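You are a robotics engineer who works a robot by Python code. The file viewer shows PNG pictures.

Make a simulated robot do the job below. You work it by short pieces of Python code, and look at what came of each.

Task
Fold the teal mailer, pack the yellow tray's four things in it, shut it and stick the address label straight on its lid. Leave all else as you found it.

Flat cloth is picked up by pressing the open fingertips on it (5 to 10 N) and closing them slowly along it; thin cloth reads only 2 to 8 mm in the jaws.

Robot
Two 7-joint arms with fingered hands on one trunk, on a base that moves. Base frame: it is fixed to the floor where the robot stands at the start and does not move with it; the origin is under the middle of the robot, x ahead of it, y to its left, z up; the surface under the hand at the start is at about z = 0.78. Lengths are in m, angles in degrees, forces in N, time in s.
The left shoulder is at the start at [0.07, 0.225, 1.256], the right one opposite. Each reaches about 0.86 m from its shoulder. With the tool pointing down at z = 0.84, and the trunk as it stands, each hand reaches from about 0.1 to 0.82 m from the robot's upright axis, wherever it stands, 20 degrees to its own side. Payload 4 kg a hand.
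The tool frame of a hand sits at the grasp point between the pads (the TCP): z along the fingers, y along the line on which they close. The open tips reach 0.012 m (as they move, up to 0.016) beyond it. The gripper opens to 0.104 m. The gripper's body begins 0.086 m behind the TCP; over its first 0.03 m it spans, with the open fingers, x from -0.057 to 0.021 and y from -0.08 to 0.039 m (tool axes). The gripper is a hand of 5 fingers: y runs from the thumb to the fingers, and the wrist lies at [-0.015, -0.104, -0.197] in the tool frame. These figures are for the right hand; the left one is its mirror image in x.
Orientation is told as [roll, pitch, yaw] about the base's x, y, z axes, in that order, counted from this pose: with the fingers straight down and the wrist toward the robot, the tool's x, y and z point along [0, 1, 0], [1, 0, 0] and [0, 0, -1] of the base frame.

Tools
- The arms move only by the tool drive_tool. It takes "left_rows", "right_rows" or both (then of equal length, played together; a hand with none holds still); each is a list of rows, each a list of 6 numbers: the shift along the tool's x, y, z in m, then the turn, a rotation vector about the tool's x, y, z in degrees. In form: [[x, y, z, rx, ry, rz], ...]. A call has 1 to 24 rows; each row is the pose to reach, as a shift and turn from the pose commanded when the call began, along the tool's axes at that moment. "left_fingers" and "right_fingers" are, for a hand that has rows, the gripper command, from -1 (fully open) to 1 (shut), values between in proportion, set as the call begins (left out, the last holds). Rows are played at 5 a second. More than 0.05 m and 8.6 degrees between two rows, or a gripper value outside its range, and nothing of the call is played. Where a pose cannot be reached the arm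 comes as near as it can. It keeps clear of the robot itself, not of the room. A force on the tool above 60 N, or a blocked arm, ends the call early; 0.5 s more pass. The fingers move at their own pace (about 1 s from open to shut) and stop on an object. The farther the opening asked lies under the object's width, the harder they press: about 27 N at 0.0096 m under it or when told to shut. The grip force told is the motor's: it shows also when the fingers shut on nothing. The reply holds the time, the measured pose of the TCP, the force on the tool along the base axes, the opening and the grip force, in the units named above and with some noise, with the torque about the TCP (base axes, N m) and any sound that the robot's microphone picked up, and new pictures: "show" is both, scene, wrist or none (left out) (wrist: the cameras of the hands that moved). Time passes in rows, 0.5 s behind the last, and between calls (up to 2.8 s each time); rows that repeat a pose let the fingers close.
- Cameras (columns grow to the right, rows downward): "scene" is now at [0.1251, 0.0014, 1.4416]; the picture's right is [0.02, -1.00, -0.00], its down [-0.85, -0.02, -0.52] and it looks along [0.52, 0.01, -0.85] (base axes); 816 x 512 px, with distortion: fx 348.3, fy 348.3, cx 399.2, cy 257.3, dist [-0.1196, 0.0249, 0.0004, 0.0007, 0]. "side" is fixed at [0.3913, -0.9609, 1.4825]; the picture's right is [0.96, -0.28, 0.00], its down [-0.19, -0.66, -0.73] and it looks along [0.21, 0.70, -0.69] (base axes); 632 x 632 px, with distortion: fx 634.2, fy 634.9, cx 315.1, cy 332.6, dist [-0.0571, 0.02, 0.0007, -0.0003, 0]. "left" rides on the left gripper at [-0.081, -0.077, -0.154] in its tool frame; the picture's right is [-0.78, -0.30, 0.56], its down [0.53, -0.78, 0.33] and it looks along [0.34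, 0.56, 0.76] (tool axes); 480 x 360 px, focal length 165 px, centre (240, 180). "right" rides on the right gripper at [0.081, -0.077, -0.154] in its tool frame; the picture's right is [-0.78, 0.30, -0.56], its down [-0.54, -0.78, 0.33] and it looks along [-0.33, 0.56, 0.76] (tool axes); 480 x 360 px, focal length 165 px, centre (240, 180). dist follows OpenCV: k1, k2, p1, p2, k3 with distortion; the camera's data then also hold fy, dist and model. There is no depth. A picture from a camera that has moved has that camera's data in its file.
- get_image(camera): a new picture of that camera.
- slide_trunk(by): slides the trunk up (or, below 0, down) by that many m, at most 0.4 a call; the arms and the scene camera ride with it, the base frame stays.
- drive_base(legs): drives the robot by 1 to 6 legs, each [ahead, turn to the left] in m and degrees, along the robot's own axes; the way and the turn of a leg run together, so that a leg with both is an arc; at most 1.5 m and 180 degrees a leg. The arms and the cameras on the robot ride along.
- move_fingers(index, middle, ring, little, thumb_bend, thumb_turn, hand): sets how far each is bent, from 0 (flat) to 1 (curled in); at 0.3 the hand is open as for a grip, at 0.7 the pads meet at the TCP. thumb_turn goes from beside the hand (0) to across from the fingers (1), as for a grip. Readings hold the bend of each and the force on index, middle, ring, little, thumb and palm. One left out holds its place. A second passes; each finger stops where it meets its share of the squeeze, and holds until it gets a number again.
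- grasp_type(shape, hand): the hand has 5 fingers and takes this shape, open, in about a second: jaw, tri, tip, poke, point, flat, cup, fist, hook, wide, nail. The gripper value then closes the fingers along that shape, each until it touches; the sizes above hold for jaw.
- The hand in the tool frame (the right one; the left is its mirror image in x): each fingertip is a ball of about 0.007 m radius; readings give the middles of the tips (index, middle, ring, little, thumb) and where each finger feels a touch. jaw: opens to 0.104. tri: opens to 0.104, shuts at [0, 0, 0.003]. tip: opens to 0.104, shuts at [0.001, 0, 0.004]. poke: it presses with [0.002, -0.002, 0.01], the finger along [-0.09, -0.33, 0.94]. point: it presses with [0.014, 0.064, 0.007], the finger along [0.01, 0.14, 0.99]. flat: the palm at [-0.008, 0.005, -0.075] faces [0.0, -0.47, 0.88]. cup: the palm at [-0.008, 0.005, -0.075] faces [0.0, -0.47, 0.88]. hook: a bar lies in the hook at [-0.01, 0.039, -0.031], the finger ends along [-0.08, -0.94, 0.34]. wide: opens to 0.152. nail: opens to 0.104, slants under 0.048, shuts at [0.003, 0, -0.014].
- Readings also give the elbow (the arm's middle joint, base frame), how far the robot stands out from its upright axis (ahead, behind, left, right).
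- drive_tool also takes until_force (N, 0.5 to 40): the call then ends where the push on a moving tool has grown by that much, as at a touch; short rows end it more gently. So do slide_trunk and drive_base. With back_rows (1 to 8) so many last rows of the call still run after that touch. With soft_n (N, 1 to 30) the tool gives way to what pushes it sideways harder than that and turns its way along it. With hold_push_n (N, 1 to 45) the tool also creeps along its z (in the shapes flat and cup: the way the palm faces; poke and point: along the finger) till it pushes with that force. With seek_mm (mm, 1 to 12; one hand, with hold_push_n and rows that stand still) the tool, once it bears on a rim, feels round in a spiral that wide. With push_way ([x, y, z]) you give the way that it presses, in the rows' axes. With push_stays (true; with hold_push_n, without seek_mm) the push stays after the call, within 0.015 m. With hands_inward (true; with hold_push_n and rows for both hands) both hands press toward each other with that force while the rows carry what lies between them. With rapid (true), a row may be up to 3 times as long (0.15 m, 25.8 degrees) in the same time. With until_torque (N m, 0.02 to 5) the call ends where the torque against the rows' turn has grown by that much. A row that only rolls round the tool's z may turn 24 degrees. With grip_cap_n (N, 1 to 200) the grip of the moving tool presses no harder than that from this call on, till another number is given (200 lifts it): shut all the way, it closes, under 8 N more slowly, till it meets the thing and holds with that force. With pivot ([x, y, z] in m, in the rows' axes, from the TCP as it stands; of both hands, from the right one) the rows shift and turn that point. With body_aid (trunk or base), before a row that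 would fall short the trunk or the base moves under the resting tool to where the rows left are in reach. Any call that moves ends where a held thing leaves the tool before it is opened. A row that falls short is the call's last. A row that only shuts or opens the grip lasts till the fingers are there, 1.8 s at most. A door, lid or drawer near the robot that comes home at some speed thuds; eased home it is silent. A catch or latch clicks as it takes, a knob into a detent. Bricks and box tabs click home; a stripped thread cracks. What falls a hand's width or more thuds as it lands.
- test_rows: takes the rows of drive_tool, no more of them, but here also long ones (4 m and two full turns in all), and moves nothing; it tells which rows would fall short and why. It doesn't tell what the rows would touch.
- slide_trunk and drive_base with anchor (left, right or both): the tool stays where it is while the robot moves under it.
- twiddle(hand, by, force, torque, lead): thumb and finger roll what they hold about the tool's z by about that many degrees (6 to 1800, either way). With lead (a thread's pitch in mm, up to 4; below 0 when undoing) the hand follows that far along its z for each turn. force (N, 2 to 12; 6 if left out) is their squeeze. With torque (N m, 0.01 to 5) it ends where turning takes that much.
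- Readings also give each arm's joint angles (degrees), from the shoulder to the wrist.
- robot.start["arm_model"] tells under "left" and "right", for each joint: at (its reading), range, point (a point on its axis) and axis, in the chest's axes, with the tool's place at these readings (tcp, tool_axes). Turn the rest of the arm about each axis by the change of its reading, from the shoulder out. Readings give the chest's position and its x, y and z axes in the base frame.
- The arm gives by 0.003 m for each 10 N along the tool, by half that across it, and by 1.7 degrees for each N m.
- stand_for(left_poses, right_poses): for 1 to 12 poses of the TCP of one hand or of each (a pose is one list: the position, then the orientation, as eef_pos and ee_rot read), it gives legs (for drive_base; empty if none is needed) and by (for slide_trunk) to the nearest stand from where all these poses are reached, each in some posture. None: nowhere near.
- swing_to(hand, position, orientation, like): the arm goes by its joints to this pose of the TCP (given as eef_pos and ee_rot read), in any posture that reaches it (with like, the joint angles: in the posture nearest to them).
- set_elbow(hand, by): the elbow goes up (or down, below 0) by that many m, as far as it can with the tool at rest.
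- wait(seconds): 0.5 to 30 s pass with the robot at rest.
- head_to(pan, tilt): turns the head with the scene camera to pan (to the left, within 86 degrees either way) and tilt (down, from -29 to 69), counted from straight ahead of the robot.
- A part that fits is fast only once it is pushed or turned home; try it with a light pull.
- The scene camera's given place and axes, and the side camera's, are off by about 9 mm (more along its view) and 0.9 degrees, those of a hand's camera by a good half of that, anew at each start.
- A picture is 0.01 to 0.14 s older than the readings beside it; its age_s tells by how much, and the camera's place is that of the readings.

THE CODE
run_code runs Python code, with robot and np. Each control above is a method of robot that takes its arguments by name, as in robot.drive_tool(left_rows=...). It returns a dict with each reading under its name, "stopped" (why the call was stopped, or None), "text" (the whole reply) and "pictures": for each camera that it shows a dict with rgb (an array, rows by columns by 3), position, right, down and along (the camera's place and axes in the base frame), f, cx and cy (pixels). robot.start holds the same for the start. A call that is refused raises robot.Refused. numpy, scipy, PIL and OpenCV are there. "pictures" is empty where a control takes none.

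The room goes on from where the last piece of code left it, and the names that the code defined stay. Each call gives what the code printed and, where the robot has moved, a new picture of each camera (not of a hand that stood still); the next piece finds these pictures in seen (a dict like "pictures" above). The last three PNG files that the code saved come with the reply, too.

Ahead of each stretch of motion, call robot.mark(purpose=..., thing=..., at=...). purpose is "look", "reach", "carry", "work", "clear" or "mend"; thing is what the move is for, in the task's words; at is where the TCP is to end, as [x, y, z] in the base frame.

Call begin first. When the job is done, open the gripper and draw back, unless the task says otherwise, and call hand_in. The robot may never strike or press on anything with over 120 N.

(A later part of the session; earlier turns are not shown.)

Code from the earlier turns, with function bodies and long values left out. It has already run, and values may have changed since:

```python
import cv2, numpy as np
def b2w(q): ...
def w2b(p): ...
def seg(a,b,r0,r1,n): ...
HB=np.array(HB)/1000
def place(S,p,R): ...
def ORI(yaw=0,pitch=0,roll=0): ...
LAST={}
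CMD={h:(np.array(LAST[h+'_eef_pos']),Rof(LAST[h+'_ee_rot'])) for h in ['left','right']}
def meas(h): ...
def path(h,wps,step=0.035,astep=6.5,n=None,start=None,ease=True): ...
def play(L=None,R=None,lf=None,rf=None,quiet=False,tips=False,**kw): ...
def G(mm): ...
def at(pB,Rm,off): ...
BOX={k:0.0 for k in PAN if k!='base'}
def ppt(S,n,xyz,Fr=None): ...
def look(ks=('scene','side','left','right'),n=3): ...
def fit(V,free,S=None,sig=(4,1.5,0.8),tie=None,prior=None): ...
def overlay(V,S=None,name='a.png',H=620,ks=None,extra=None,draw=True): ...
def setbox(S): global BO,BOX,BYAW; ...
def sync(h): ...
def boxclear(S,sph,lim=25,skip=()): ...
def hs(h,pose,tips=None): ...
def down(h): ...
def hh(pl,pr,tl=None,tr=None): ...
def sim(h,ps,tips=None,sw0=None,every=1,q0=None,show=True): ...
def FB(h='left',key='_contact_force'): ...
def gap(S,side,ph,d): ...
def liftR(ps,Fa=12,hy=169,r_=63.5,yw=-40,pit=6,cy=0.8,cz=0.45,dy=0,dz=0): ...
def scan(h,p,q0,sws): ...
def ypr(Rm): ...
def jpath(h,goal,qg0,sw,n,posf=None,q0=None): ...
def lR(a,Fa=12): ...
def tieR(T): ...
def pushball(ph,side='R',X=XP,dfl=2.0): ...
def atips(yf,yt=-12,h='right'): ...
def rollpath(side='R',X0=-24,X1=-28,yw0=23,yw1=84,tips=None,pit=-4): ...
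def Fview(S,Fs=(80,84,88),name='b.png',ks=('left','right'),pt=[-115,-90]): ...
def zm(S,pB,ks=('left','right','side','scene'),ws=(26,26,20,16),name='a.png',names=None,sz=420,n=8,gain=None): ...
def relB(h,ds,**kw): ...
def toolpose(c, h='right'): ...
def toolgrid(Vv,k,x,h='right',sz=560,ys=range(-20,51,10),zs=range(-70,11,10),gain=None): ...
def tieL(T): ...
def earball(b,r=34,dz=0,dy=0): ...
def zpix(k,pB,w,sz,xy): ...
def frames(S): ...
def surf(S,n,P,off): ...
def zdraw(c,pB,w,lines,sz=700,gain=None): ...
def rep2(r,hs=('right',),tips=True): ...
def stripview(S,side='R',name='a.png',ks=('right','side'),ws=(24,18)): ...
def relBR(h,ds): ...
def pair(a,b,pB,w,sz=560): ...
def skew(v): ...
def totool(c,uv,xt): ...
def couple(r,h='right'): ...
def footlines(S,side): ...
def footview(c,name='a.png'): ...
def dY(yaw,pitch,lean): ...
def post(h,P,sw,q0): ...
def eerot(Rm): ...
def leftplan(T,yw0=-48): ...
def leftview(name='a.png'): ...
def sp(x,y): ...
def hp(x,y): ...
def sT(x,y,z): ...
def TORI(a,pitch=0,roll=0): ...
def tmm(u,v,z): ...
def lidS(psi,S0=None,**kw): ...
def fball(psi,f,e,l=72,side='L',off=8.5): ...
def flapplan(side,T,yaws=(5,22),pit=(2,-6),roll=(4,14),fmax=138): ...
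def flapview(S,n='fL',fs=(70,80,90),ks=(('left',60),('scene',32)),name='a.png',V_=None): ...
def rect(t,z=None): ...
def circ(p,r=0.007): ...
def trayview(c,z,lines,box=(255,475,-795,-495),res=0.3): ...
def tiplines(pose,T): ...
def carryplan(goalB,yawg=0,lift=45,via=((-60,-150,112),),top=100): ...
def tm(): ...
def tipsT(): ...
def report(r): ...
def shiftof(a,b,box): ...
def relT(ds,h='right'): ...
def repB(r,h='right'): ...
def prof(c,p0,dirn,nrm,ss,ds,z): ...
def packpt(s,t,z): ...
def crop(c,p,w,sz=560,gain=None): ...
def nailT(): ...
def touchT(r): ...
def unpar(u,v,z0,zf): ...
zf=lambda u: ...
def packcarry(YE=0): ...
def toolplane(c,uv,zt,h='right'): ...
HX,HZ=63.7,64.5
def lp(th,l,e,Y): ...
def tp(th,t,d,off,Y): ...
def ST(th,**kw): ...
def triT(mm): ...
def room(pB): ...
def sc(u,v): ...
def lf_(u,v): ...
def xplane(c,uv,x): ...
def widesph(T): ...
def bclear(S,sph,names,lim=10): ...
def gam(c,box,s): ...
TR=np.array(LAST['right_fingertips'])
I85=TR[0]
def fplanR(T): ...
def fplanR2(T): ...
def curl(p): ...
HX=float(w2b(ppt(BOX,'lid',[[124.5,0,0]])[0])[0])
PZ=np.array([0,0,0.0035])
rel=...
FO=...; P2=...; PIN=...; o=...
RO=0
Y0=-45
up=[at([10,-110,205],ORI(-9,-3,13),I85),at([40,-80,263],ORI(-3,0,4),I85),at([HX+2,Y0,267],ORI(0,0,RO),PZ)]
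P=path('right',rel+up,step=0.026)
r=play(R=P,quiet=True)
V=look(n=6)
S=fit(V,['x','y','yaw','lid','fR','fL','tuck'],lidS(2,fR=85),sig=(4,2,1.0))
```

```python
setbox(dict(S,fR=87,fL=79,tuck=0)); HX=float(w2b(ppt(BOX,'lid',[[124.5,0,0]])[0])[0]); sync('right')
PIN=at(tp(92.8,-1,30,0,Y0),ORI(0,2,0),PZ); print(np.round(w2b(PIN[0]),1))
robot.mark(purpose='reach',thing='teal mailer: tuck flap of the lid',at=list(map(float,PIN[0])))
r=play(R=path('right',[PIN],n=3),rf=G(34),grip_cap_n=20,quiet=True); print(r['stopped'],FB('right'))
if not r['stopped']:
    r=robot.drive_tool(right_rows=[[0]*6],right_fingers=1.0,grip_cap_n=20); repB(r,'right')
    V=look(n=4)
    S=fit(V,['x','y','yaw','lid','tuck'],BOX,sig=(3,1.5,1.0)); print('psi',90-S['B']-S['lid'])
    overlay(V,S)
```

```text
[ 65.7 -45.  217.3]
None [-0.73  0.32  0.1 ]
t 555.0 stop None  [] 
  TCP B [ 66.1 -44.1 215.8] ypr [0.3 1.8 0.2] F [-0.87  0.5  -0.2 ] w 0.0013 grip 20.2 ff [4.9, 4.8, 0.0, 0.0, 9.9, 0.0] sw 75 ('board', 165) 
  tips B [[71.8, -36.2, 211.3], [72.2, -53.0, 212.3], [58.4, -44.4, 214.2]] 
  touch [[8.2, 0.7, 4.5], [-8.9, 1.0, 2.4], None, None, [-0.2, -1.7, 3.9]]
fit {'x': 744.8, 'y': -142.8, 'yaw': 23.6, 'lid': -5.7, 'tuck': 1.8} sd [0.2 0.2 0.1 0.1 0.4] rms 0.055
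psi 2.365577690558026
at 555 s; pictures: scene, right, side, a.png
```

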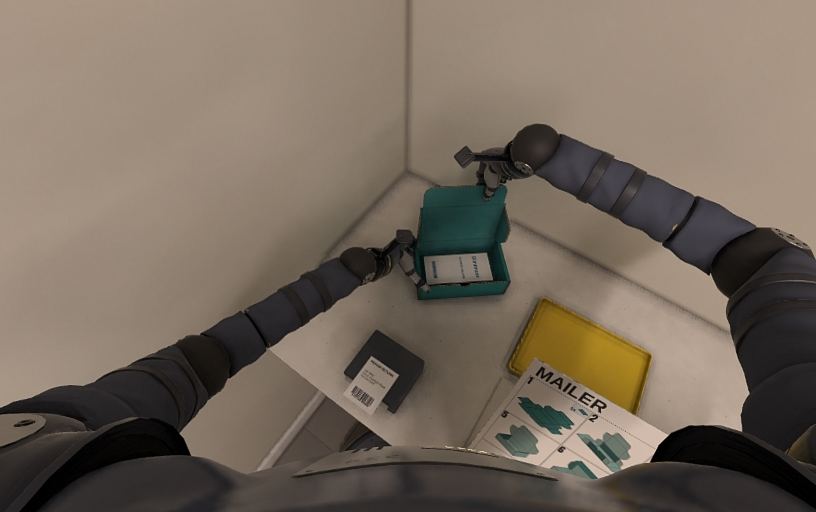

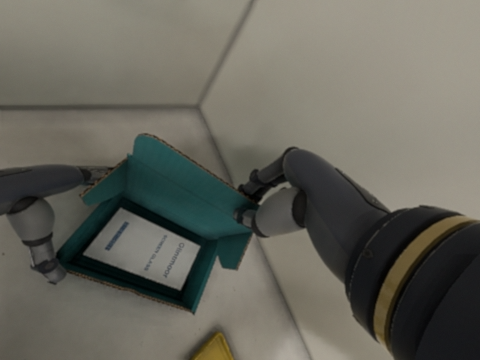

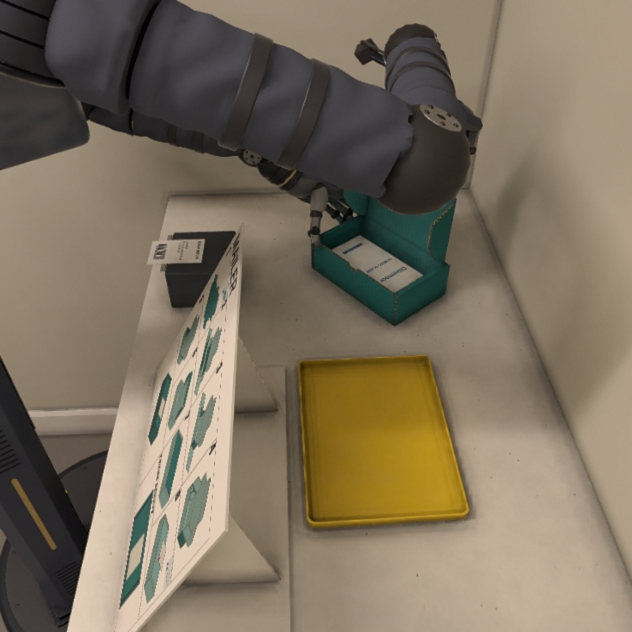

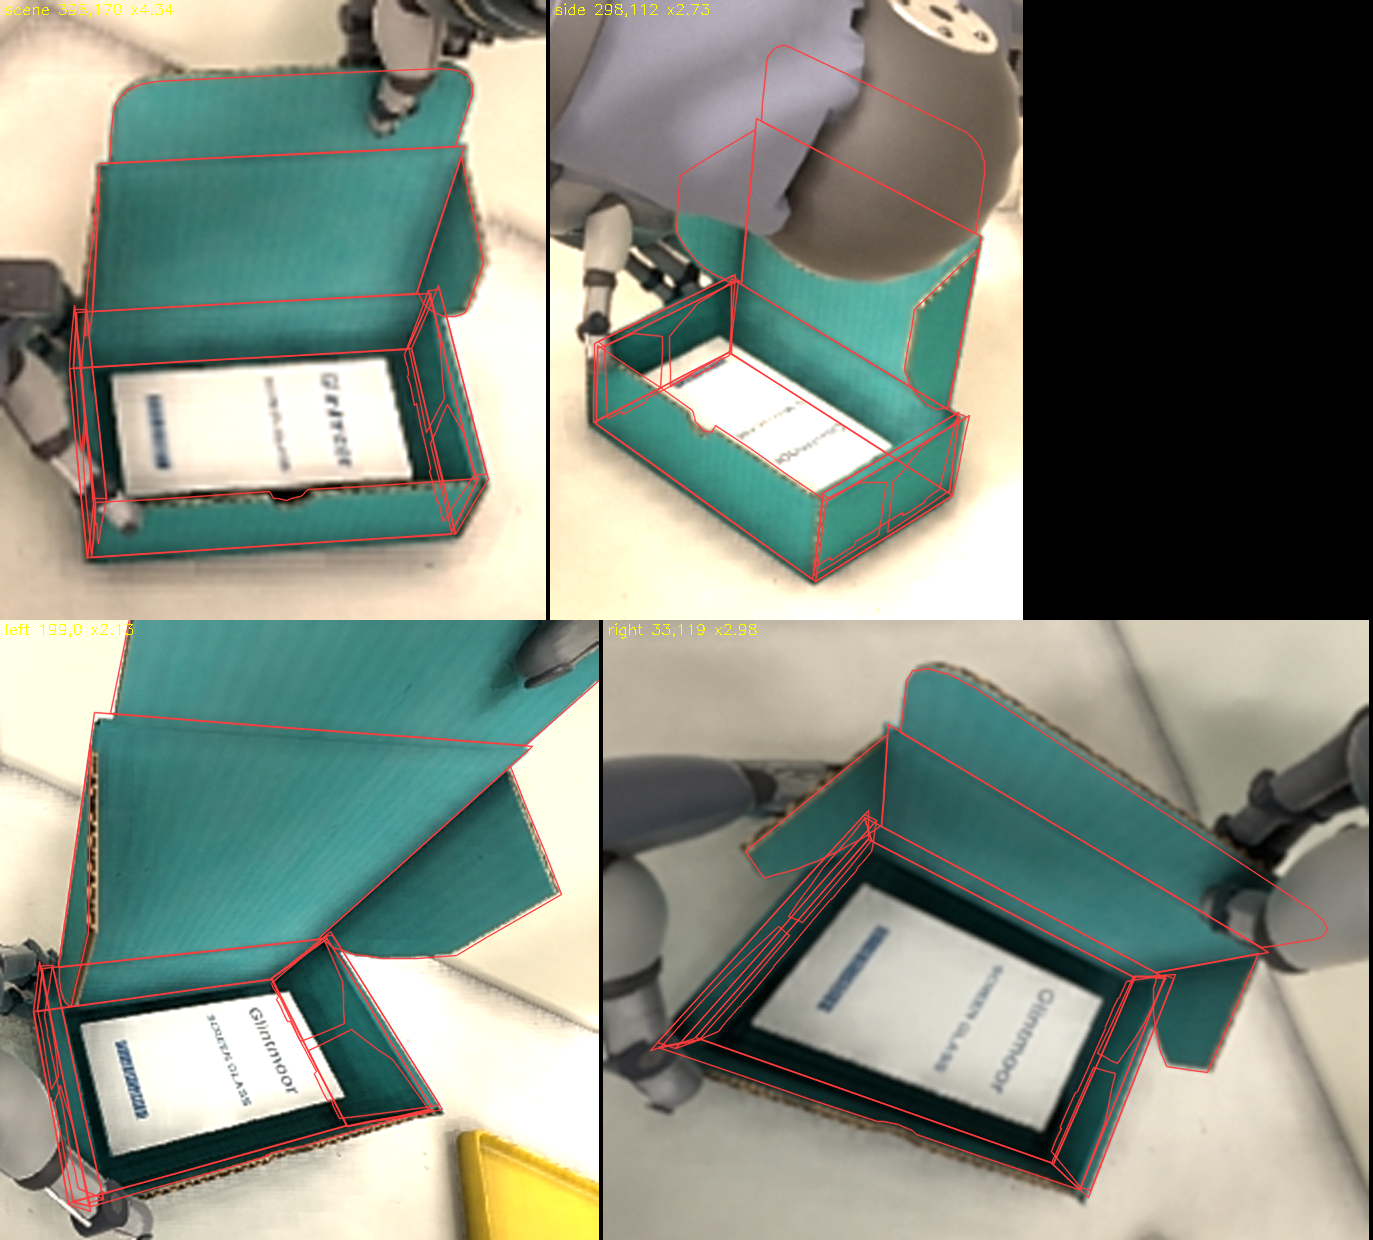

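```python
setbox(dict(S,tuck=0)); HX=float(w2b(ppt(BOX,'lid',[[124.5,0,0]])[0])[0])
Y0=float(w2b(CMD['right'][0])[1]); D=28.5
def FOp(th,t,pi,press=0):
    p=tp(th,t,D,0,Y0); u=np.array([p[0]-HX,0,p[2]-HZ]); u/=np.linalg.norm(u)
    return at(p-press*u,ORI(0,pi,0),PZ)
W1=[FOp(88,4,-15,0),FOp(85,10,-32,2),FOp(87,26,-47,4)]
P=path('right',W1,astep=7)
P2=path('right',[FOp(94,52,-51,3),FOp(102,78,-53,2),FOp(107,95,-55,1)],start=P[-1],step=0.008)
o=sim('right',P+P2,triT(3),every=2)
print([hh(meas('left'),p,None,triT(3))[0] for p in P+P2])
robot.mark(purpose='work',thing='teal mailer: tuck flap of the lid',at=list(map(float,P2[-1][0])))
r=play(R=P,grip_cap_n=36,quiet=True); repB(r,'right'); repB(r,'left'); print(FB('right','_moment'))
V=look(n=4)
S=fit(V,['x','y','yaw','lid','tuck'],ST(86,tuck=20),sig=(4,2,1.0)); print('psi',90-S['B']-S['lid'])
overlay(V,S)
```

```text
0 [ 61. -45. 217.] e0.000 q [58, 39, -73, 96, 34, -63, 57] sw75 arm ('board', 161) hand ('back', 93)
   2 [ 51. -45. 216.] e0.000 q [53, 43, -74, 103, 17, -60, 67] sw75 arm ('board', 150) hand ('back', 113)
   4 [ 41. -45. 214.] e0.000 q [44, 45, -73, 108, -6, -57, 79] sw74 arm ('board', 116) hand ('board', 130)
   6 [ 37. -45. 210.] e0.000 q [36, 45, -71, 107, -29, -54, 91] sw72 arm ('board', 76) hand ('board', 87)
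   8 [ 36. -45. 207.] e0.000 q [30, 43, -70, 104, -48, -53, 102] sw71 arm ('board', 53) hand ('board', 67)
   10 [ 44. -45. 201.] e0.000 q [29, 41, -70, 99, -57, -53, 108] sw70 arm ('board', 50) hand ('board', 73)
   12 [ 54. -45. 193.] e0.000 q [29, 39, -70, 95, -62, -52, 112] sw70 arm ('board', 49) hand ('board', 86)
   14 [ 62. -45. 186.] e0.000 q [29, 38, -70, 91, -66, -52, 116] sw69 arm ('board', 48) hand ('board', 96)
[126, 118, 109, 101, 95, 91, 88, 87, 86, 84, 81, 78, 75, 74, 73]
t 557.3 stop None  [] 
  TCP B [ 35.1 -42.9 212.1] ypr [  0.3 -47.1   0.3] F [-2.65 -0.81  7.  ] w 0.0 grip 27.2 ff [14.8, 15.3, 0.1, 0.0, 28.8, 0.1] sw 71 ('board', 53) 
  tips B [[43.0, -37.2, 214.3], [42.1, -50.5, 213.3], [32.2, -43.4, 207.4]] 
  touch [[5.9, 3.5, 3.4], [-8.1, 3.2, 1.2], None, None, [0.0, -0.7, 3.3]]
t 557.3 stop None  [] 
  TCP B [-1.5 84.6 45.7] ypr [  2.5  11.2 -42.2] F [ 2.74 -0.98  3.2 ] w 0.1253 grip 9.0 ff [4.9, 4.9, 3.6, 0.0, 8.6, 0.0] sw 45 ('wall', 79) 
  tips B [[68.9, 85.1, 38.9], [63.1, 96.0, 25.9], [-70.8, 83.9, 65.1]] 
  touch [[-8.9, 56.0, -32.9], [12.0, 62.8, -0.3], [23.2, 62.4, 2.3], None, [0.7, -67.1, -7.0]]
[-0.06  0.2  -0.02]
fit {'x': 744.9, 'y': -143.2, 'yaw': 24.3, 'lid': 0.3, 'tuck': 22.4} sd [0.2 0.2 0.2 0.2 0.9] rms 0.052
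psi -3.682557074942439
at 557 s; pictures: scene, right, side, a.png
```

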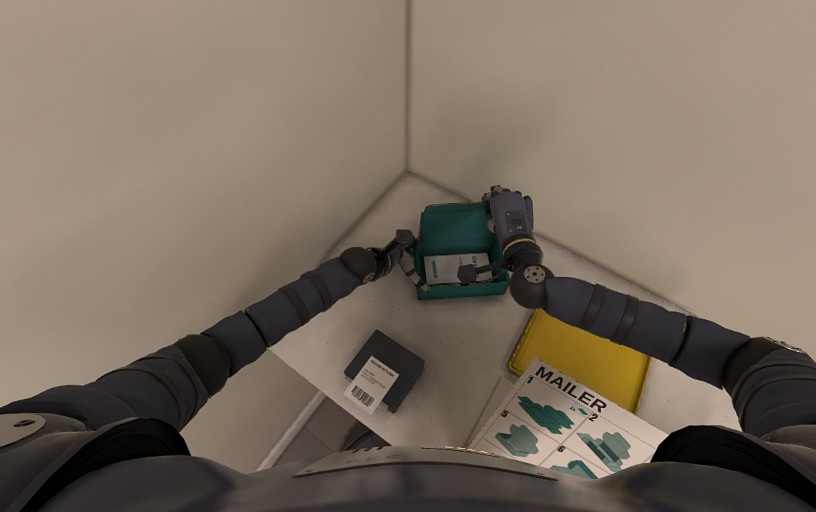

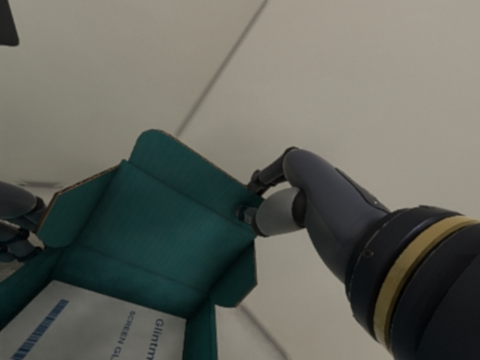

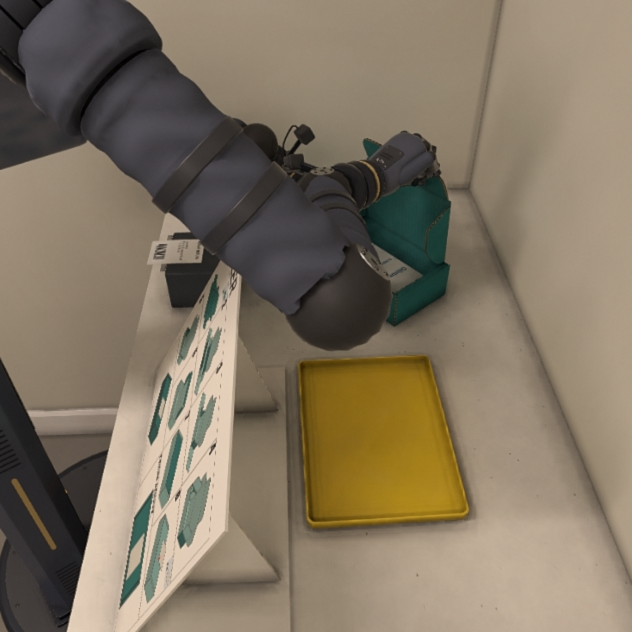

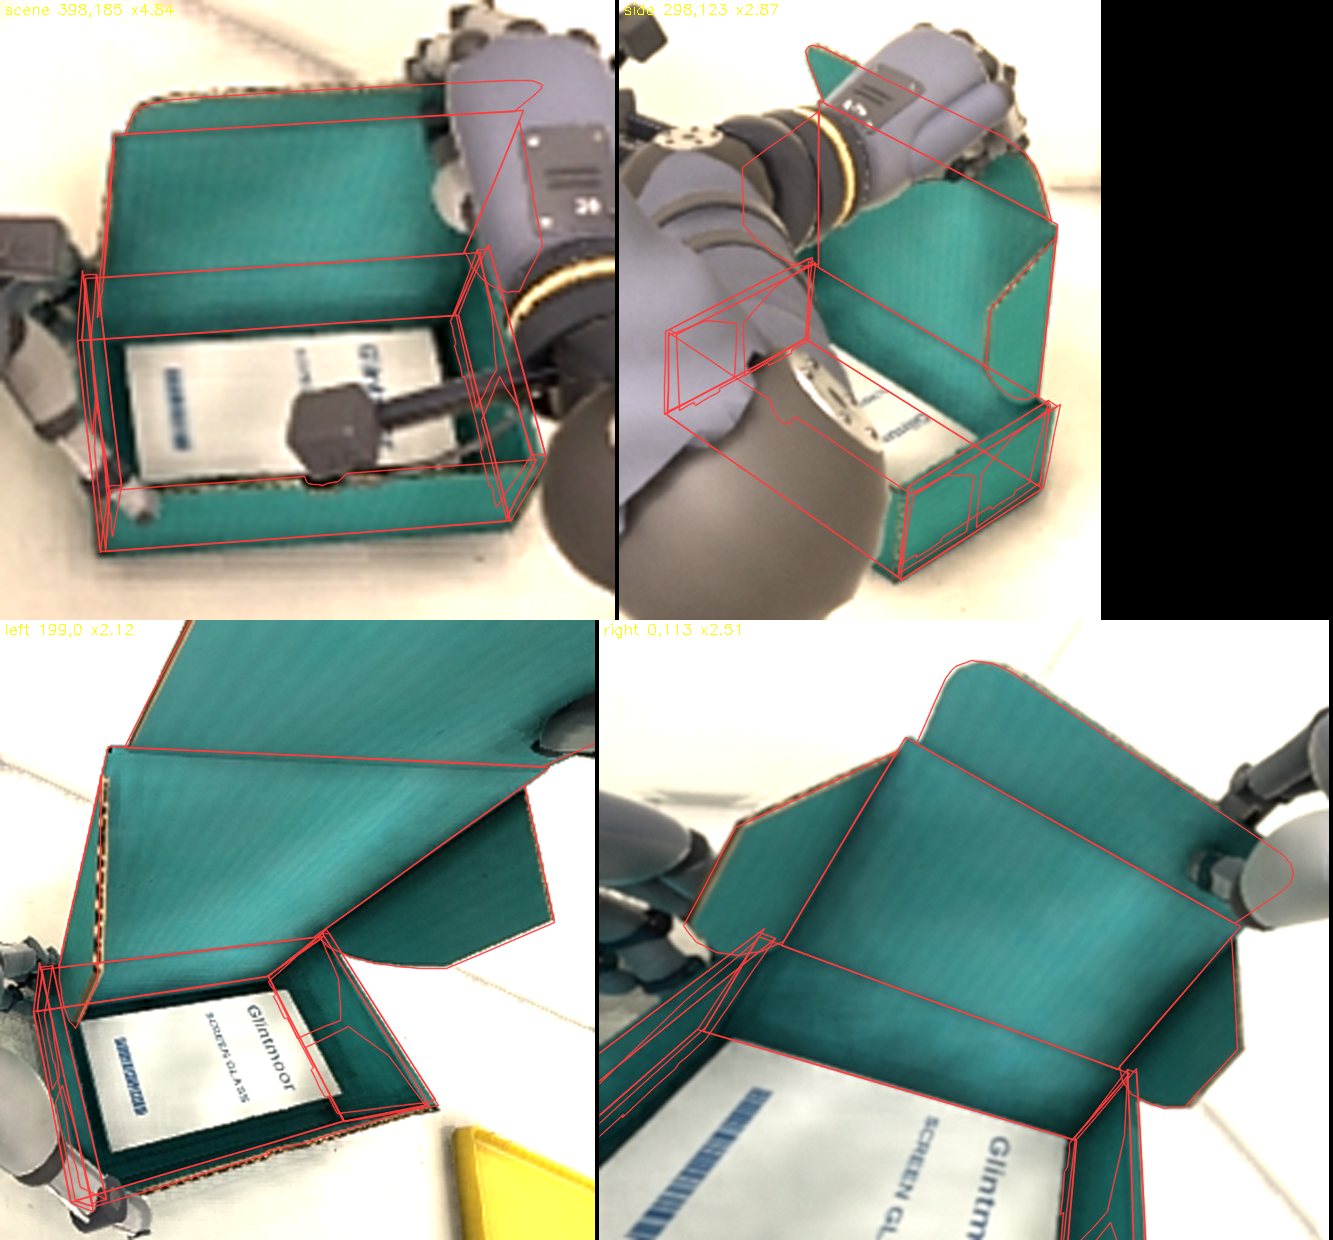

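```python
P2=path('right',[FOp(94,52,-51,3),FOp(101,78,-54,3),FOp(106,97,-57,2)],step=0.007)
o=sim('right',P2,triT(3),every=3)
r=play(R=P2,quiet=True); repB(r,'right'); print(FB('right','_moment'),FB('left'))
V=look(n=4)
S=fit(V,['x','y','yaw','lid','tuck'],ST(105,tuck=92),sig=(4,2,1.0)); print('psi',90-S['B']-S['lid'])
overlay(V,S)
```

```text
0 [ 40. -45. 204.] e0.000 q [30, 42, -70, 101, -53, -53, 105] sw70 arm ('board', 51) hand ('board', 69)
   3 [ 52. -45. 191.] e0.000 q [29, 39, -70, 94, -64, -53, 114] sw70 arm ('board', 46) hand ('board', 85)
   5 [ 60. -45. 184.] e0.000 q [29, 37, -71, 89, -70, -53, 119] sw69 arm ('board', 43) hand ('board', 97)
t 559.0 stop None  [] 
  TCP B [ 62.9 -44.4 191.4] ypr [  0.1 -58.2   0.3] F [ 0.22 -1.73 11.6 ] w 0.0 grip 26.6 ff [16.2, 15.8, 0.0, 0.0, 21.4, 0.1] sw 70 ('board', 44) 
  tips B [[69.5, -35.3, 194.6], [68.4, -53.1, 195.6], [61.8, -44.7, 185.4]] 
  touch [[8.5, 3.0, 4.9], [-9.3, 1.8, 3.8], None, None, [-0.3, -0.2, 1.0]]
[ 0.02 -0.14 -0.03] [ 1.99 -0.43  3.6 ]
fit {'x': 745.5, 'y': -142.8, 'yaw': 24.1, 'lid': -19.2, 'tuck': 87.0} sd [0.2 0.2 0.1 0.2 0.3] rms 0.064
psi 15.80483777586305
at 559 s; pictures: scene, right, side, a.png
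```

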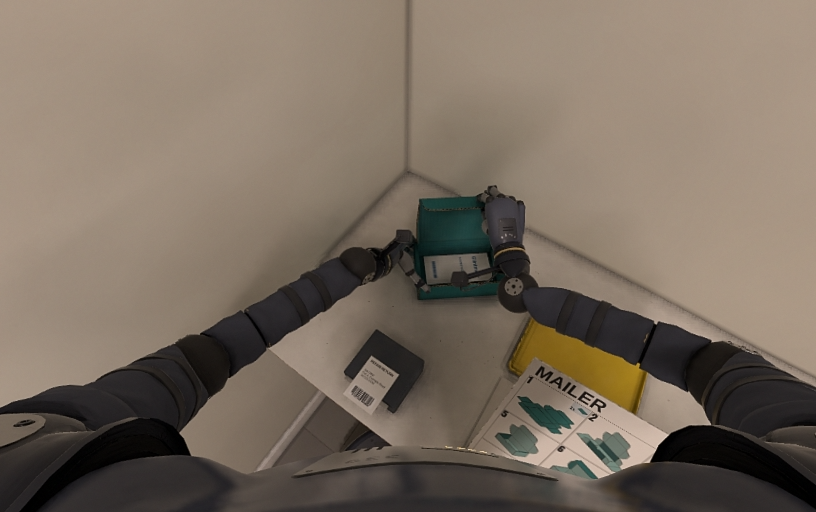

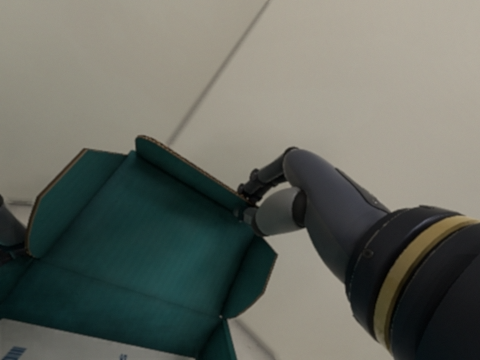

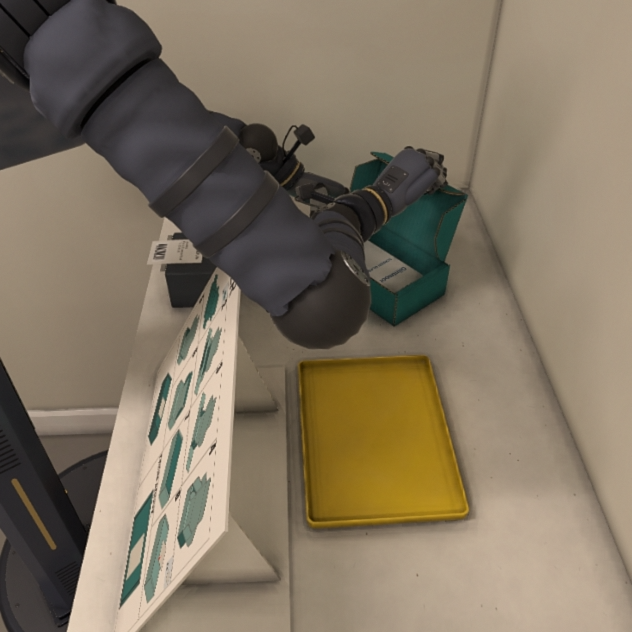

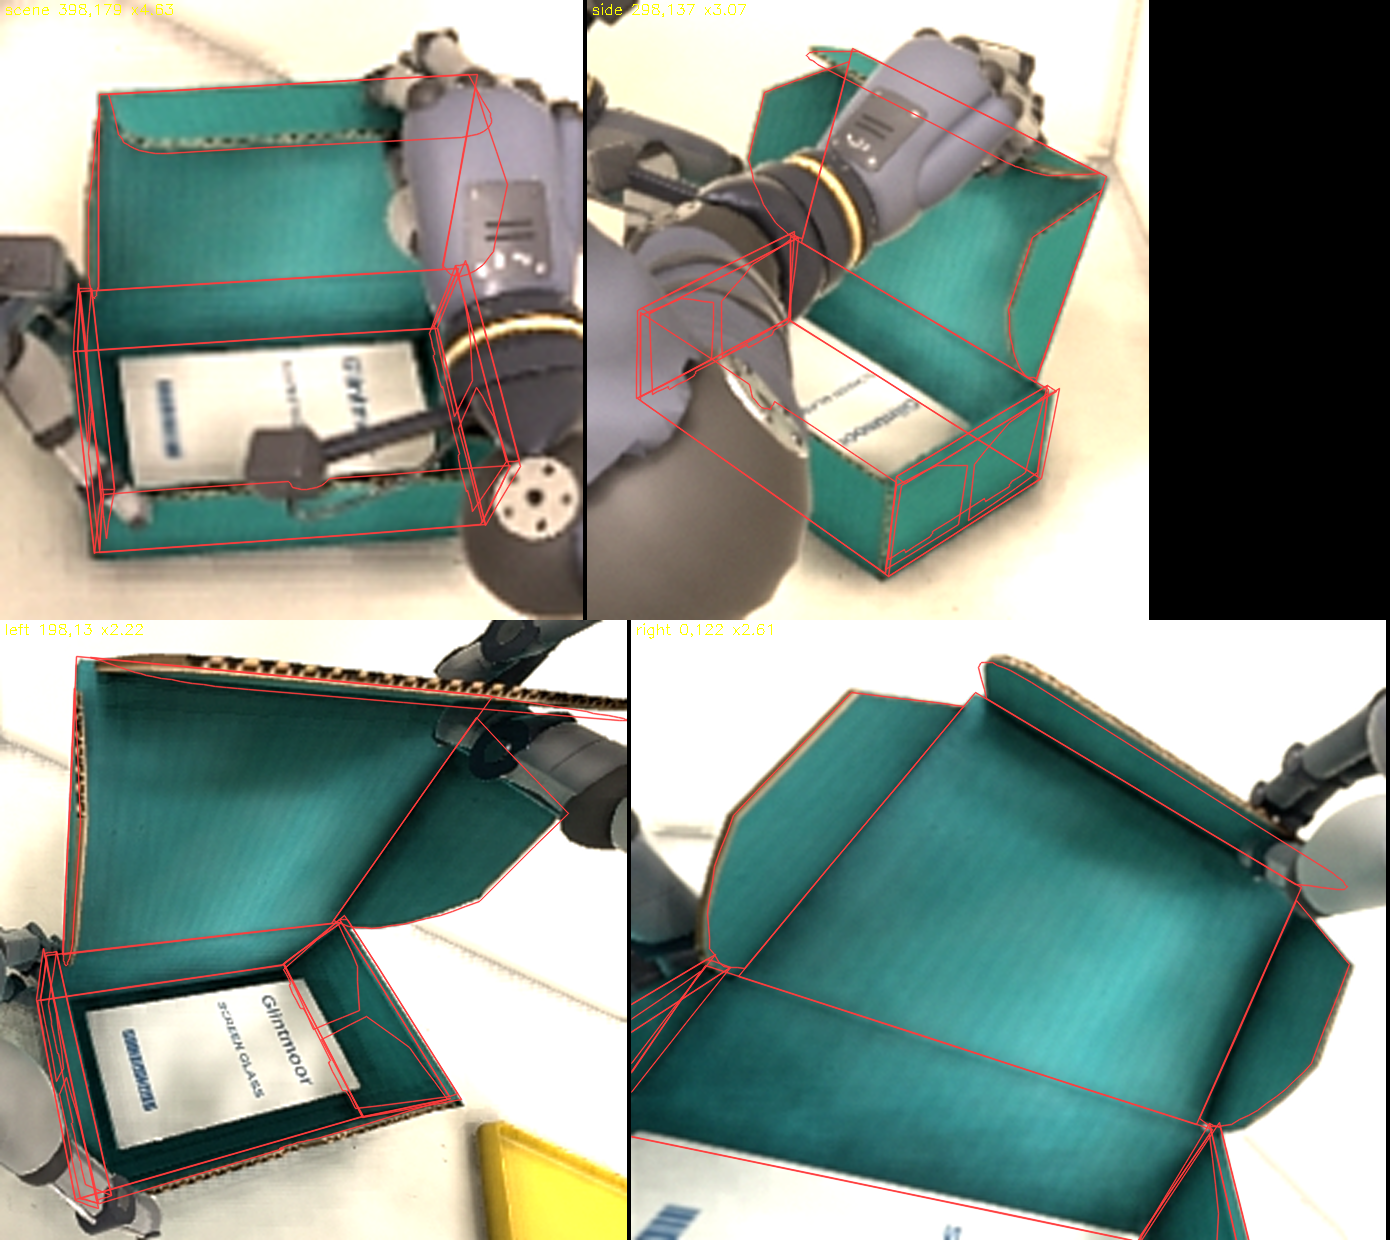

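```python
P3=[FOp(108,103,-60,2.5),FOp(109,108,-62,3)]
o=sim('right',P3,triT(3))
r=play(R=P3,quiet=True); repB(r,'right'); print(FB('right','_moment'),FB('left'))
V=look(n=4)
S=fit(V,['x','y','yaw','lid','tuck'],ST(109,tuck=98),sig=(3,1.5,1.0)); print('psi',90-S['B']-S['lid'])
overlay(V,S)
```

```text
0 [ 63. -45. 180.] e0.000 q [28, 35, -71, 85, -76, -55, 124] sw69 arm ('board', 38) hand ('board', 106)
   1 [ 65. -45. 177.] e0.000 q [28, 34, -71, 82, -79, -56, 127] sw69 arm ('board', 36) hand ('board', 113)
t 559.8 stop None  [] 
  TCP B [ 66.9 -43.6 185.9] ypr [ -0.1 -63.2   0.7] F [ 1.44 -0.96 12.4 ] w 0.0 grip 27.4 ff [16.1, 17.4, 0.0, 0.1, 21.4, 0.0] sw 70 ('board', 38) 
  tips B [[73.1, -34.5, 189.7], [71.9, -52.0, 190.9], [66.3, -43.9, 179.8]] 
  touch [[9.1, 3.1, 4.9], [-7.2, 3.3, 5.7], None, None, [0.2, -0.3, 1.4]]
[-0.   -0.23  0.03] [ 1.8  -0.13  3.1 ]
fit {'x': 743.6, 'y': -144.0, 'yaw': 24.1, 'lid': -24.5, 'tuck': 95.7} sd [0.2 0.2 0.1 0.2 0.5] rms 0.043
psi 21.156405170340438
at 560 s; pictures: scene, right, side, a.png
```

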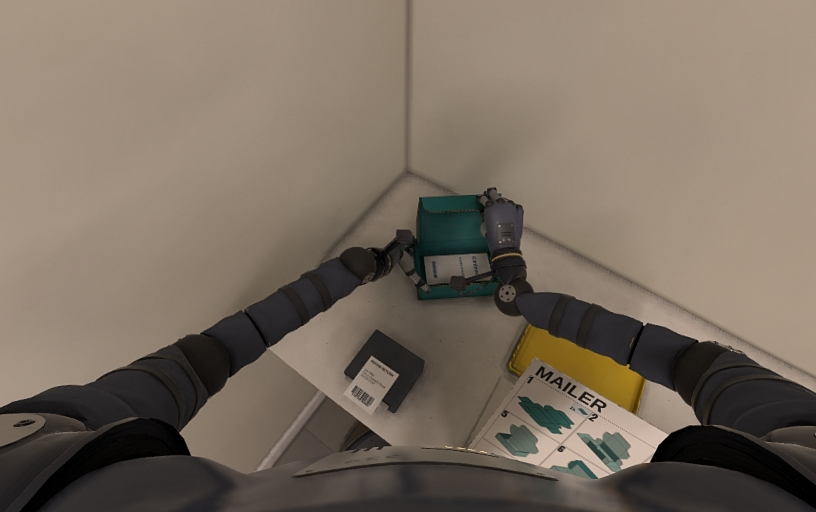

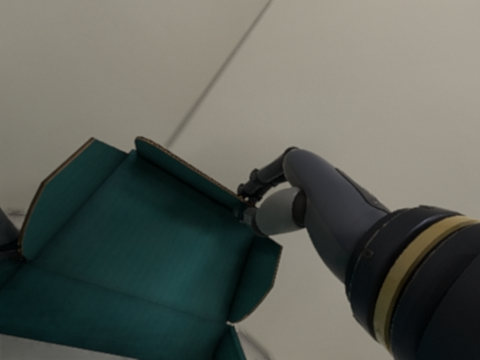

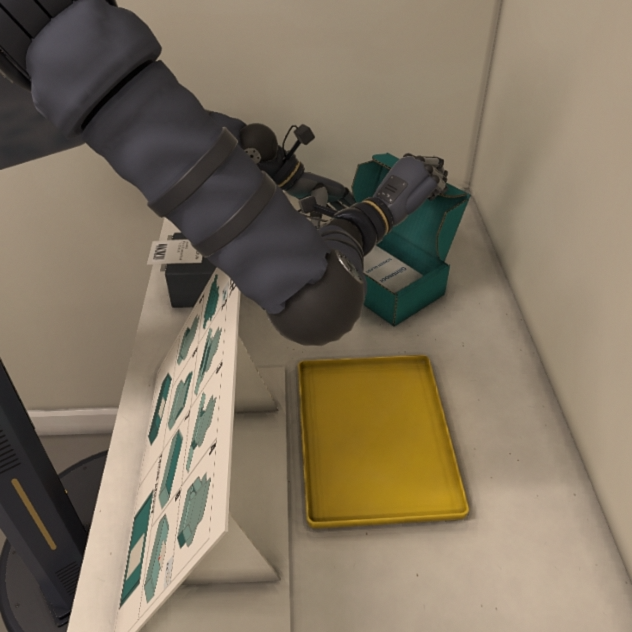

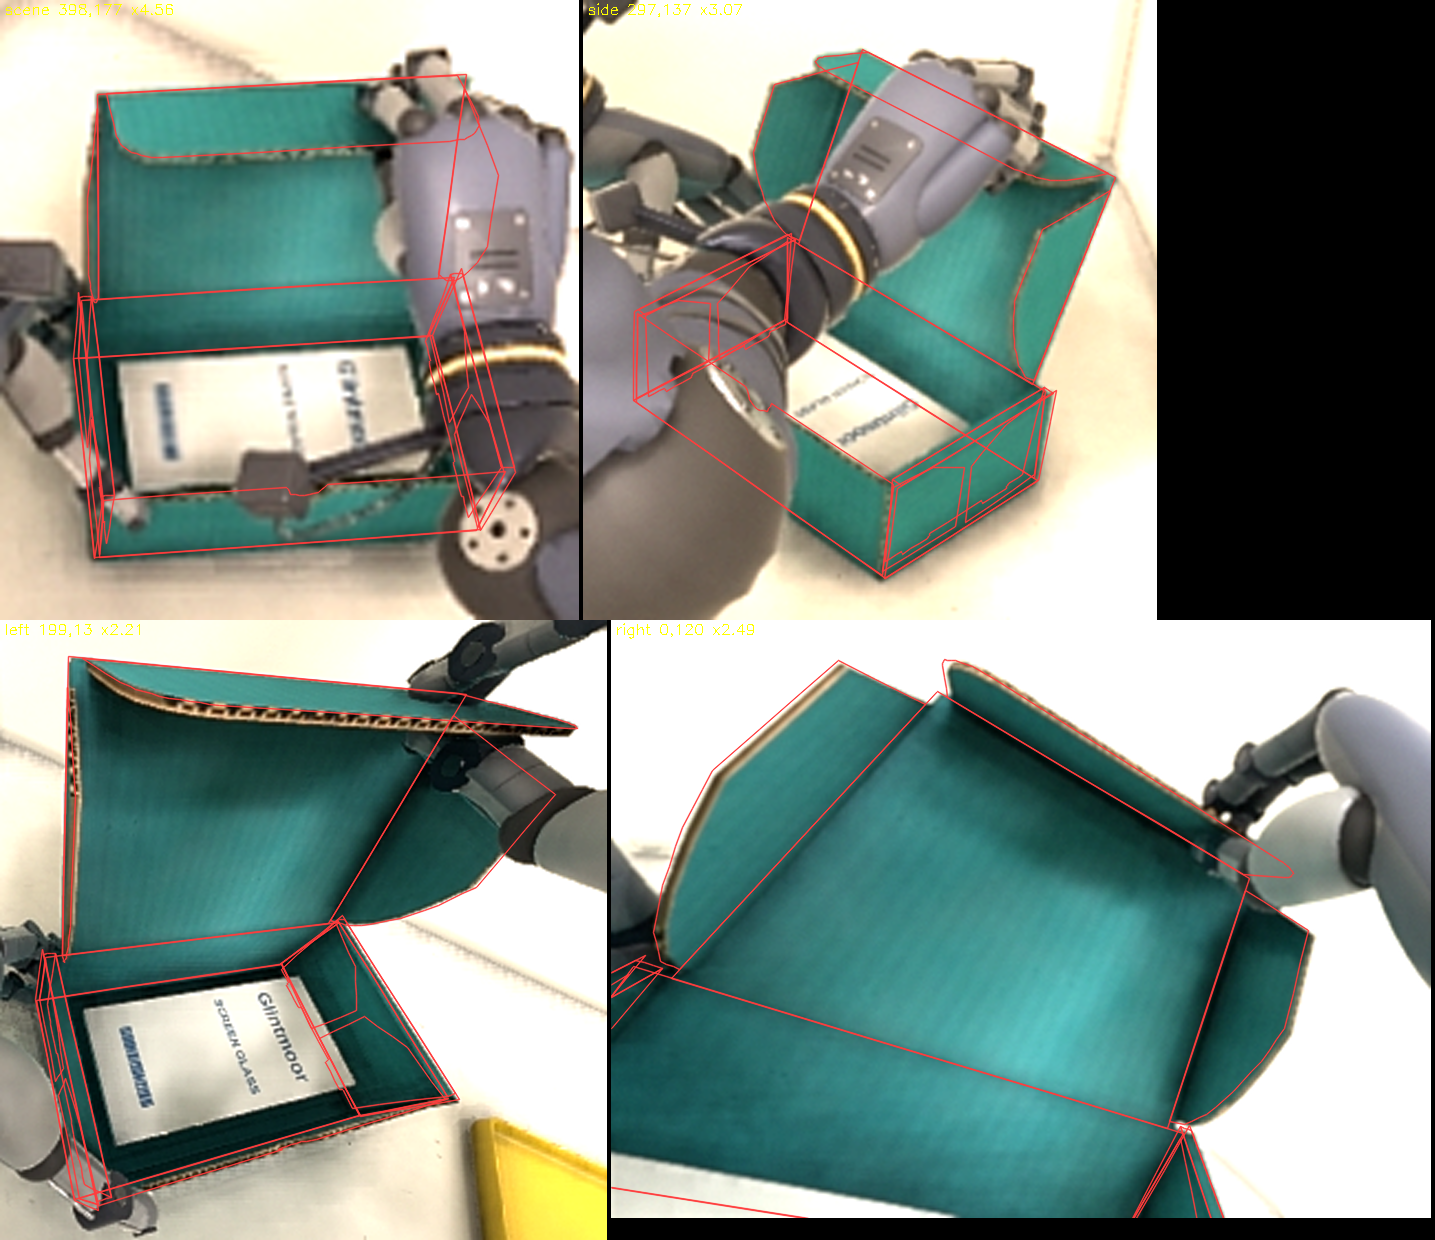

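```python
setbox(dict(BOX,x=744.8,y=-143.0,yaw=24.0,tuck=48)); HX=float(w2b(ppt(BOX,'lid',[[124.5,0,0]])[0])[0])
def triS(mm):
    y=mm/2+7.5; S=[HB]
    def chain(P,rs,n=4):
        for i in range(len(P)-1): S.append(np.array(seg(P[i],P[i+1],rs[i],rs[i+1],n)))
    for x0,x1 in ((.014,.009),(-.009,-.009)):
        m=np.array([31.,-79]); t=np.array([y,3.8]); u=(t-m)/np.linalg.norm(t-m); n=np.array([u[1],-u[0]])
        pip=m+u*46+n*12; dip=m+u*69+n*8
        chain(np.array([[x0,*m/1000],[(x0+x1)/2,*pip/1000],[x1,*dip/1000],[x1,*t/1000]]),[.010,.009,.008,.007])
    chain(np.array([[-.031,.029,-.080],[-.027,.024,-.035],[-.026,-.002,-.037],[-.025,-.0075,-.056]]),[.010,.009,.008,.007])
    chain(np.array([[-.051,.021,-.082],[-.044,.018,-.044],[-.040,-.003,-.045],[-.036,-.0076,-.062]]),[.010,.009,.008,.007])
    m=np.array([-16.,-80]); t=np.array([-y,3.3]); u=(t-m)/np.linalg.norm(t-m); n=np.array([-u[1],u[0]])
    chain(np.array([[0,*m/1000],[0,*(m+u*40+n*6)/1000],[0,*(m+u*68+n*4)/1000],[0,*t/1000]]),[.016,.010,.009,.0078])
    return np.vstack(S)
n0=len(HB); TN=dict(palm=(0,n0),fing=(n0,n0+24),curl=(n0+24,n0+48),thumb=(n0+48,n0+60))
OP=78; TS=triS(OP); FI=np.array([0,OP/2+7.5,3.8])/1000; TH=np.array([0,-OP/2-7.5,3.3])/1000
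Y1=-20
CS=at(lp(96,103,-16,Y1),ORI(0,24,0),FI)
wp=[(b2w([56,-45,202]),ORI(0,-53,0)),(b2w([44,-42,226]),ORI(0,-33,0)),(b2w([46,-35,236]),ORI(0,-8,0)),(b2w([52,-26,218]),ORI(0,14,0)),CS]
P=path('right',wp,step=0.02,astep=8)
o=sim('right',P,triT(OP),every=2)
for p in P: print(np.round(w2b(p[0])),ypr(p[1])[1],bclear(ST(96,tuck=48),place(TS,*p),TN,14),bclear(ST(92,tuck=38),place(TS,*p),TN,6),hh(meas('left'),p,None,triT(OP))[0])
def fpose(th,l,pi,off=9.5,Y=None): return at(lp(th,l,-off,Y1 if Y is None else Y),ORI(0,pi,0),FI)
for th,l,pi in ((90,103,24),(80,102,24),(72,101,24),(62,98,24),(54,92,25),(47,82,25),(42,70,23)):
    p=fpose(th,l,pi); print(th,np.round(w2b(p[0])),bclear(ST(th,tuck=48,fL=85),place(TS,*p),TN,14),hh(meas('left'),p,None,triT(OP)),bclear(ST(th,tuck=48,fL=85),place(widesph(LAST['left_fingertips']),*meas('left')),dict(thumb=(0,7),palm=(60,80)),14))
```

```text
0 [ 60. -45. 190.] e0.000 q [28, 37, -69, 90, -71, -53, 119] sw68 arm ('board', 42) hand ('board', 96)
   2 [ 52. -44. 211.] e0.000 q [30, 41, -67, 101, -47, -50, 100] sw68 arm ('board', 62) hand ('board', 84)
   4 [ 44. -42. 226.] e0.000 q [38, 44, -68, 108, -19, -54, 82] sw70 arm ('board', 96) hand ('board', 112)
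   6 [ 45. -39. 234.] e0.000 q [48, 43, -70, 108, 9, -61, 68] sw72 arm ('board', 137) hand ('back', 118)
   8 [ 47. -33. 235.] e0.000 q [57, 39, -70, 100, 32, -68, 57] sw72 arm ('board', 157) hand ('back', 112)
   10 [ 51. -27. 223.] e0.000 q [61, 33, -70, 88, 46, -74, 48] sw71 arm ('board', 165) hand ('back', 98)
   12 [ 49. -23. 202.] e0.000 q [63, 28, -71, 77, 54, -77, 42] sw70 arm ('back', 147) hand ('back', 93)
   13 [ 44. -20. 188.] e0.000 q [62, 26, -71, 73, 56, -78, 40] sw70 arm ('back', 141) hand ('back', 95)
[ 60. -45. 190.] -57.6 {'curl': (-7.5, 'tuck', 5)} {'curl': (-6.5, 'tuck', 5)} 76
[ 56. -45. 202.] -53.0 {'curl': (-4.3, 'tuck', 6)} {'curl': (-8.0, 'tuck', 6)} 75
[ 52. -44. 211.] -47.1 {'curl': (4.9, 'tuck', 7)} {'curl': (-0.6, 'tuck', 7)} 77
[ 47. -43. 219.] -40.6 {} {} 84
[ 44. -42. 226.] -33.6 {} {} 93
[ 44. -41. 230.] -26.2 {} {} 103
[ 45. -39. 234.] -18.4 {} {} 114
[ 46. -36. 236.] -10.7 {} {} 124
[ 47. -33. 235.] -3.2 {} {} 133
[ 49. -30. 230.] 3.8 {} {} 138
[ 51. -27. 223.] 10.2 {} {} 138
[ 52. -25. 215.] 15.7 {} {} 137
[ 49. -23. 202.] 19.9 {'fing': (12.4, 'tuck', 23), 'thumb': (10.4, 'tuck', 6)} {'thumb': (4.7, 'tuck', 6)} 134
[ 44. -20. 188.] 24.0 {'fing': (7.7, 'lid', 11), 'curl': (6.8, 'tuck', 7), 'thumb': (3.3, 'tuck', 5)} {'thumb': (-2.4, 'tuck', 5)} 129
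90 [ 26. -20. 190.] {'fing': (1.2, 'lid', 11), 'curl': (8.7, 'tuck', 7), 'thumb': (7.9, 'tuck', 6)} (123, 'cam', 'cam') {'thumb': (4.3, 'oL', 6)}
80 [  8. -20. 189.] {'fing': (1.2, 'lid', 23), 'thumb': (6.8, 'tuck', 7)} (116, 'cam', 'cam') {'thumb': (4.3, 'oL', 6)}
72 [ -5. -20. 186.] {'fing': (1.2, 'lid', 11), 'thumb': (7.0, 'tuck', 10)} (109, 'cam', 'cam') {'thumb': (4.3, 'oL', 6)}
62 [-21. -20. 178.] {'fing': (1.3, 'lid', 23), 'thumb': (6.7, 'tuck', 11)} (100, 'cam', 'cam') {'thumb': (4.3, 'oL', 6)}
54 [-29. -20. 168.] {'fing': (1.3, 'lid', 23), 'thumb': (8.8, 'tuck', 11)} (90, 'cam', 'cam') {'thumb': (4.3, 'oL', 6)}
47 [-32. -20. 154.] {'fing': (1.3, 'lid', 23), 'thumb': (10.7, 'tuck', 11)} (79, 'cam', 'cam') {'thumb': (4.3, 'oL', 6)}
42 [-29. -20. 140.] {'fing': (1.3, 'lid', 23), 'thumb': (6.1, 'tuck', 11)} (67, 'cam', 'cam') {'thumb': (2.7, 'fL', 6)}
at 560 s; pictures: none, as the robot has not moved
```

```python
OP=92; TS=triS(OP); FI=np.array([0,OP/2+7.5,3.8])/1000; TH=np.array([0,-OP/2-7.5,3.3])/1000
CS=at(lp(97,104,-17,Y1),ORI(0,22,0),FI)
wp=[(b2w([57,-45,204]),ORI(0,-54,0)),(b2w([44,-42,224]),ORI(0,-33,0)),(b2w([42,-35,230]),ORI(0,-8,0)),(b2w([46,-26,214]),ORI(0,13,0)),CS]
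P=path('right',wp,step=0.02,astep=8)
for p in P: print(np.round(w2b(p[0])),ypr(p[1])[1],bclear(ST(98,tuck=48),place(TS,*p),TN,14),bclear(ST(92,tuck=40),place(TS,*p),TN,6))
robot.mark(purpose='reach',thing='teal mailer: lid',at=list(map(float,P[-1][0])))
r=play(R=P,rf=G(OP),quiet=True); repB(r,'right'); repB(r,'left')
V=look(n=5)
S=fit(V,['x','y','yaw','lid','tuck'],ST(96,tuck=48),sig=(4,2,1.0)); print('psi',90-S['B']-S['lid'])
overlay(V,S)
```

```text
[ 61. -45. 191.] -58.4 {'curl': (-8.3, 'tuck', 5)} {'curl': (-6.9, 'tuck', 6)}
[ 58. -45. 203.] -54.6 {'curl': (-1.4, 'tuck', 6)} {'curl': (-5.5, 'tuck', 6)}
[ 54. -44. 211.] -49.1 {'curl': (6.7, 'tuck', 6)} {'curl': (-2.5, 'tuck', 7)}
[ 49. -43. 217.] -42.7 {} {}
[ 45. -42. 223.] -35.8 {} {}
[ 43. -41. 226.] -28.5 {} {}
[ 42. -39. 228.] -20.9 {} {}
[ 42. -37. 230.] -13.3 {} {}
[ 42. -34. 230.] -6.0 {} {}
[ 44. -31. 226.] 0.9 {} {}
[ 45. -28. 221.] 7.3 {} {}
[ 46. -26. 214.] 13.1 {} {}
[ 44. -23. 203.] 17.6 {'fing': (11.0, 'tuck', 11), 'curl': (10.8, 'tuck', 7)} {}
[ 39. -20. 189.] 22.0 {'fing': (6.9, 'lid', 23), 'curl': (-0.4, 'tuck', 7)} {'thumb': (5.8, 'tuck', 5)}
t 563.1 stop None  [] 
  TCP B [ 39.  -18.8 187.5] ypr [ 0.3 21.8  0. ] F [ 0.76  0.97 -0.2 ] w 0.0911 grip 0.1 ff [0.0, 0.0, 0.0, 0.0, 0.0, 0.0] sw 72 ('back', 152) 
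  tips B [[87.0, -10.7, 164.1], [87.2, -27.5, 164.5], [-12.0, -19.0, 205.5]] 
  touch []
t 563.1 stop None  [] 
  TCP B [-1.2 84.7 45.6] ypr [  2.1  11.2 -42.2] F [0.45 1.   4.9 ] w 0.1265 grip 8.9 ff [2.8, 4.8, 3.6, 0.0, 9.1, 0.0] sw 45 ('wall', 78) 
  tips B [[67.0, 85.5, 38.9], [63.5, 95.6, 25.8], [-70.4, 84.5, 65.0]] 
  touch [[-7.4, 56.1, -33.2], [11.2, 62.5, 0.6], [24.0, 62.1, 1.3], None, [0.1, -66.9, -7.2]]
fit {'x': 744.7, 'y': -143.3, 'yaw': 23.9, 'lid': -6.4, 'tuck': 49.5} sd [0.2 0.2 0.1 0.1 0.3] rms 0.057
psi 3.0512117058475843
at 563 s; pictures: scene, right, side, a.png
```

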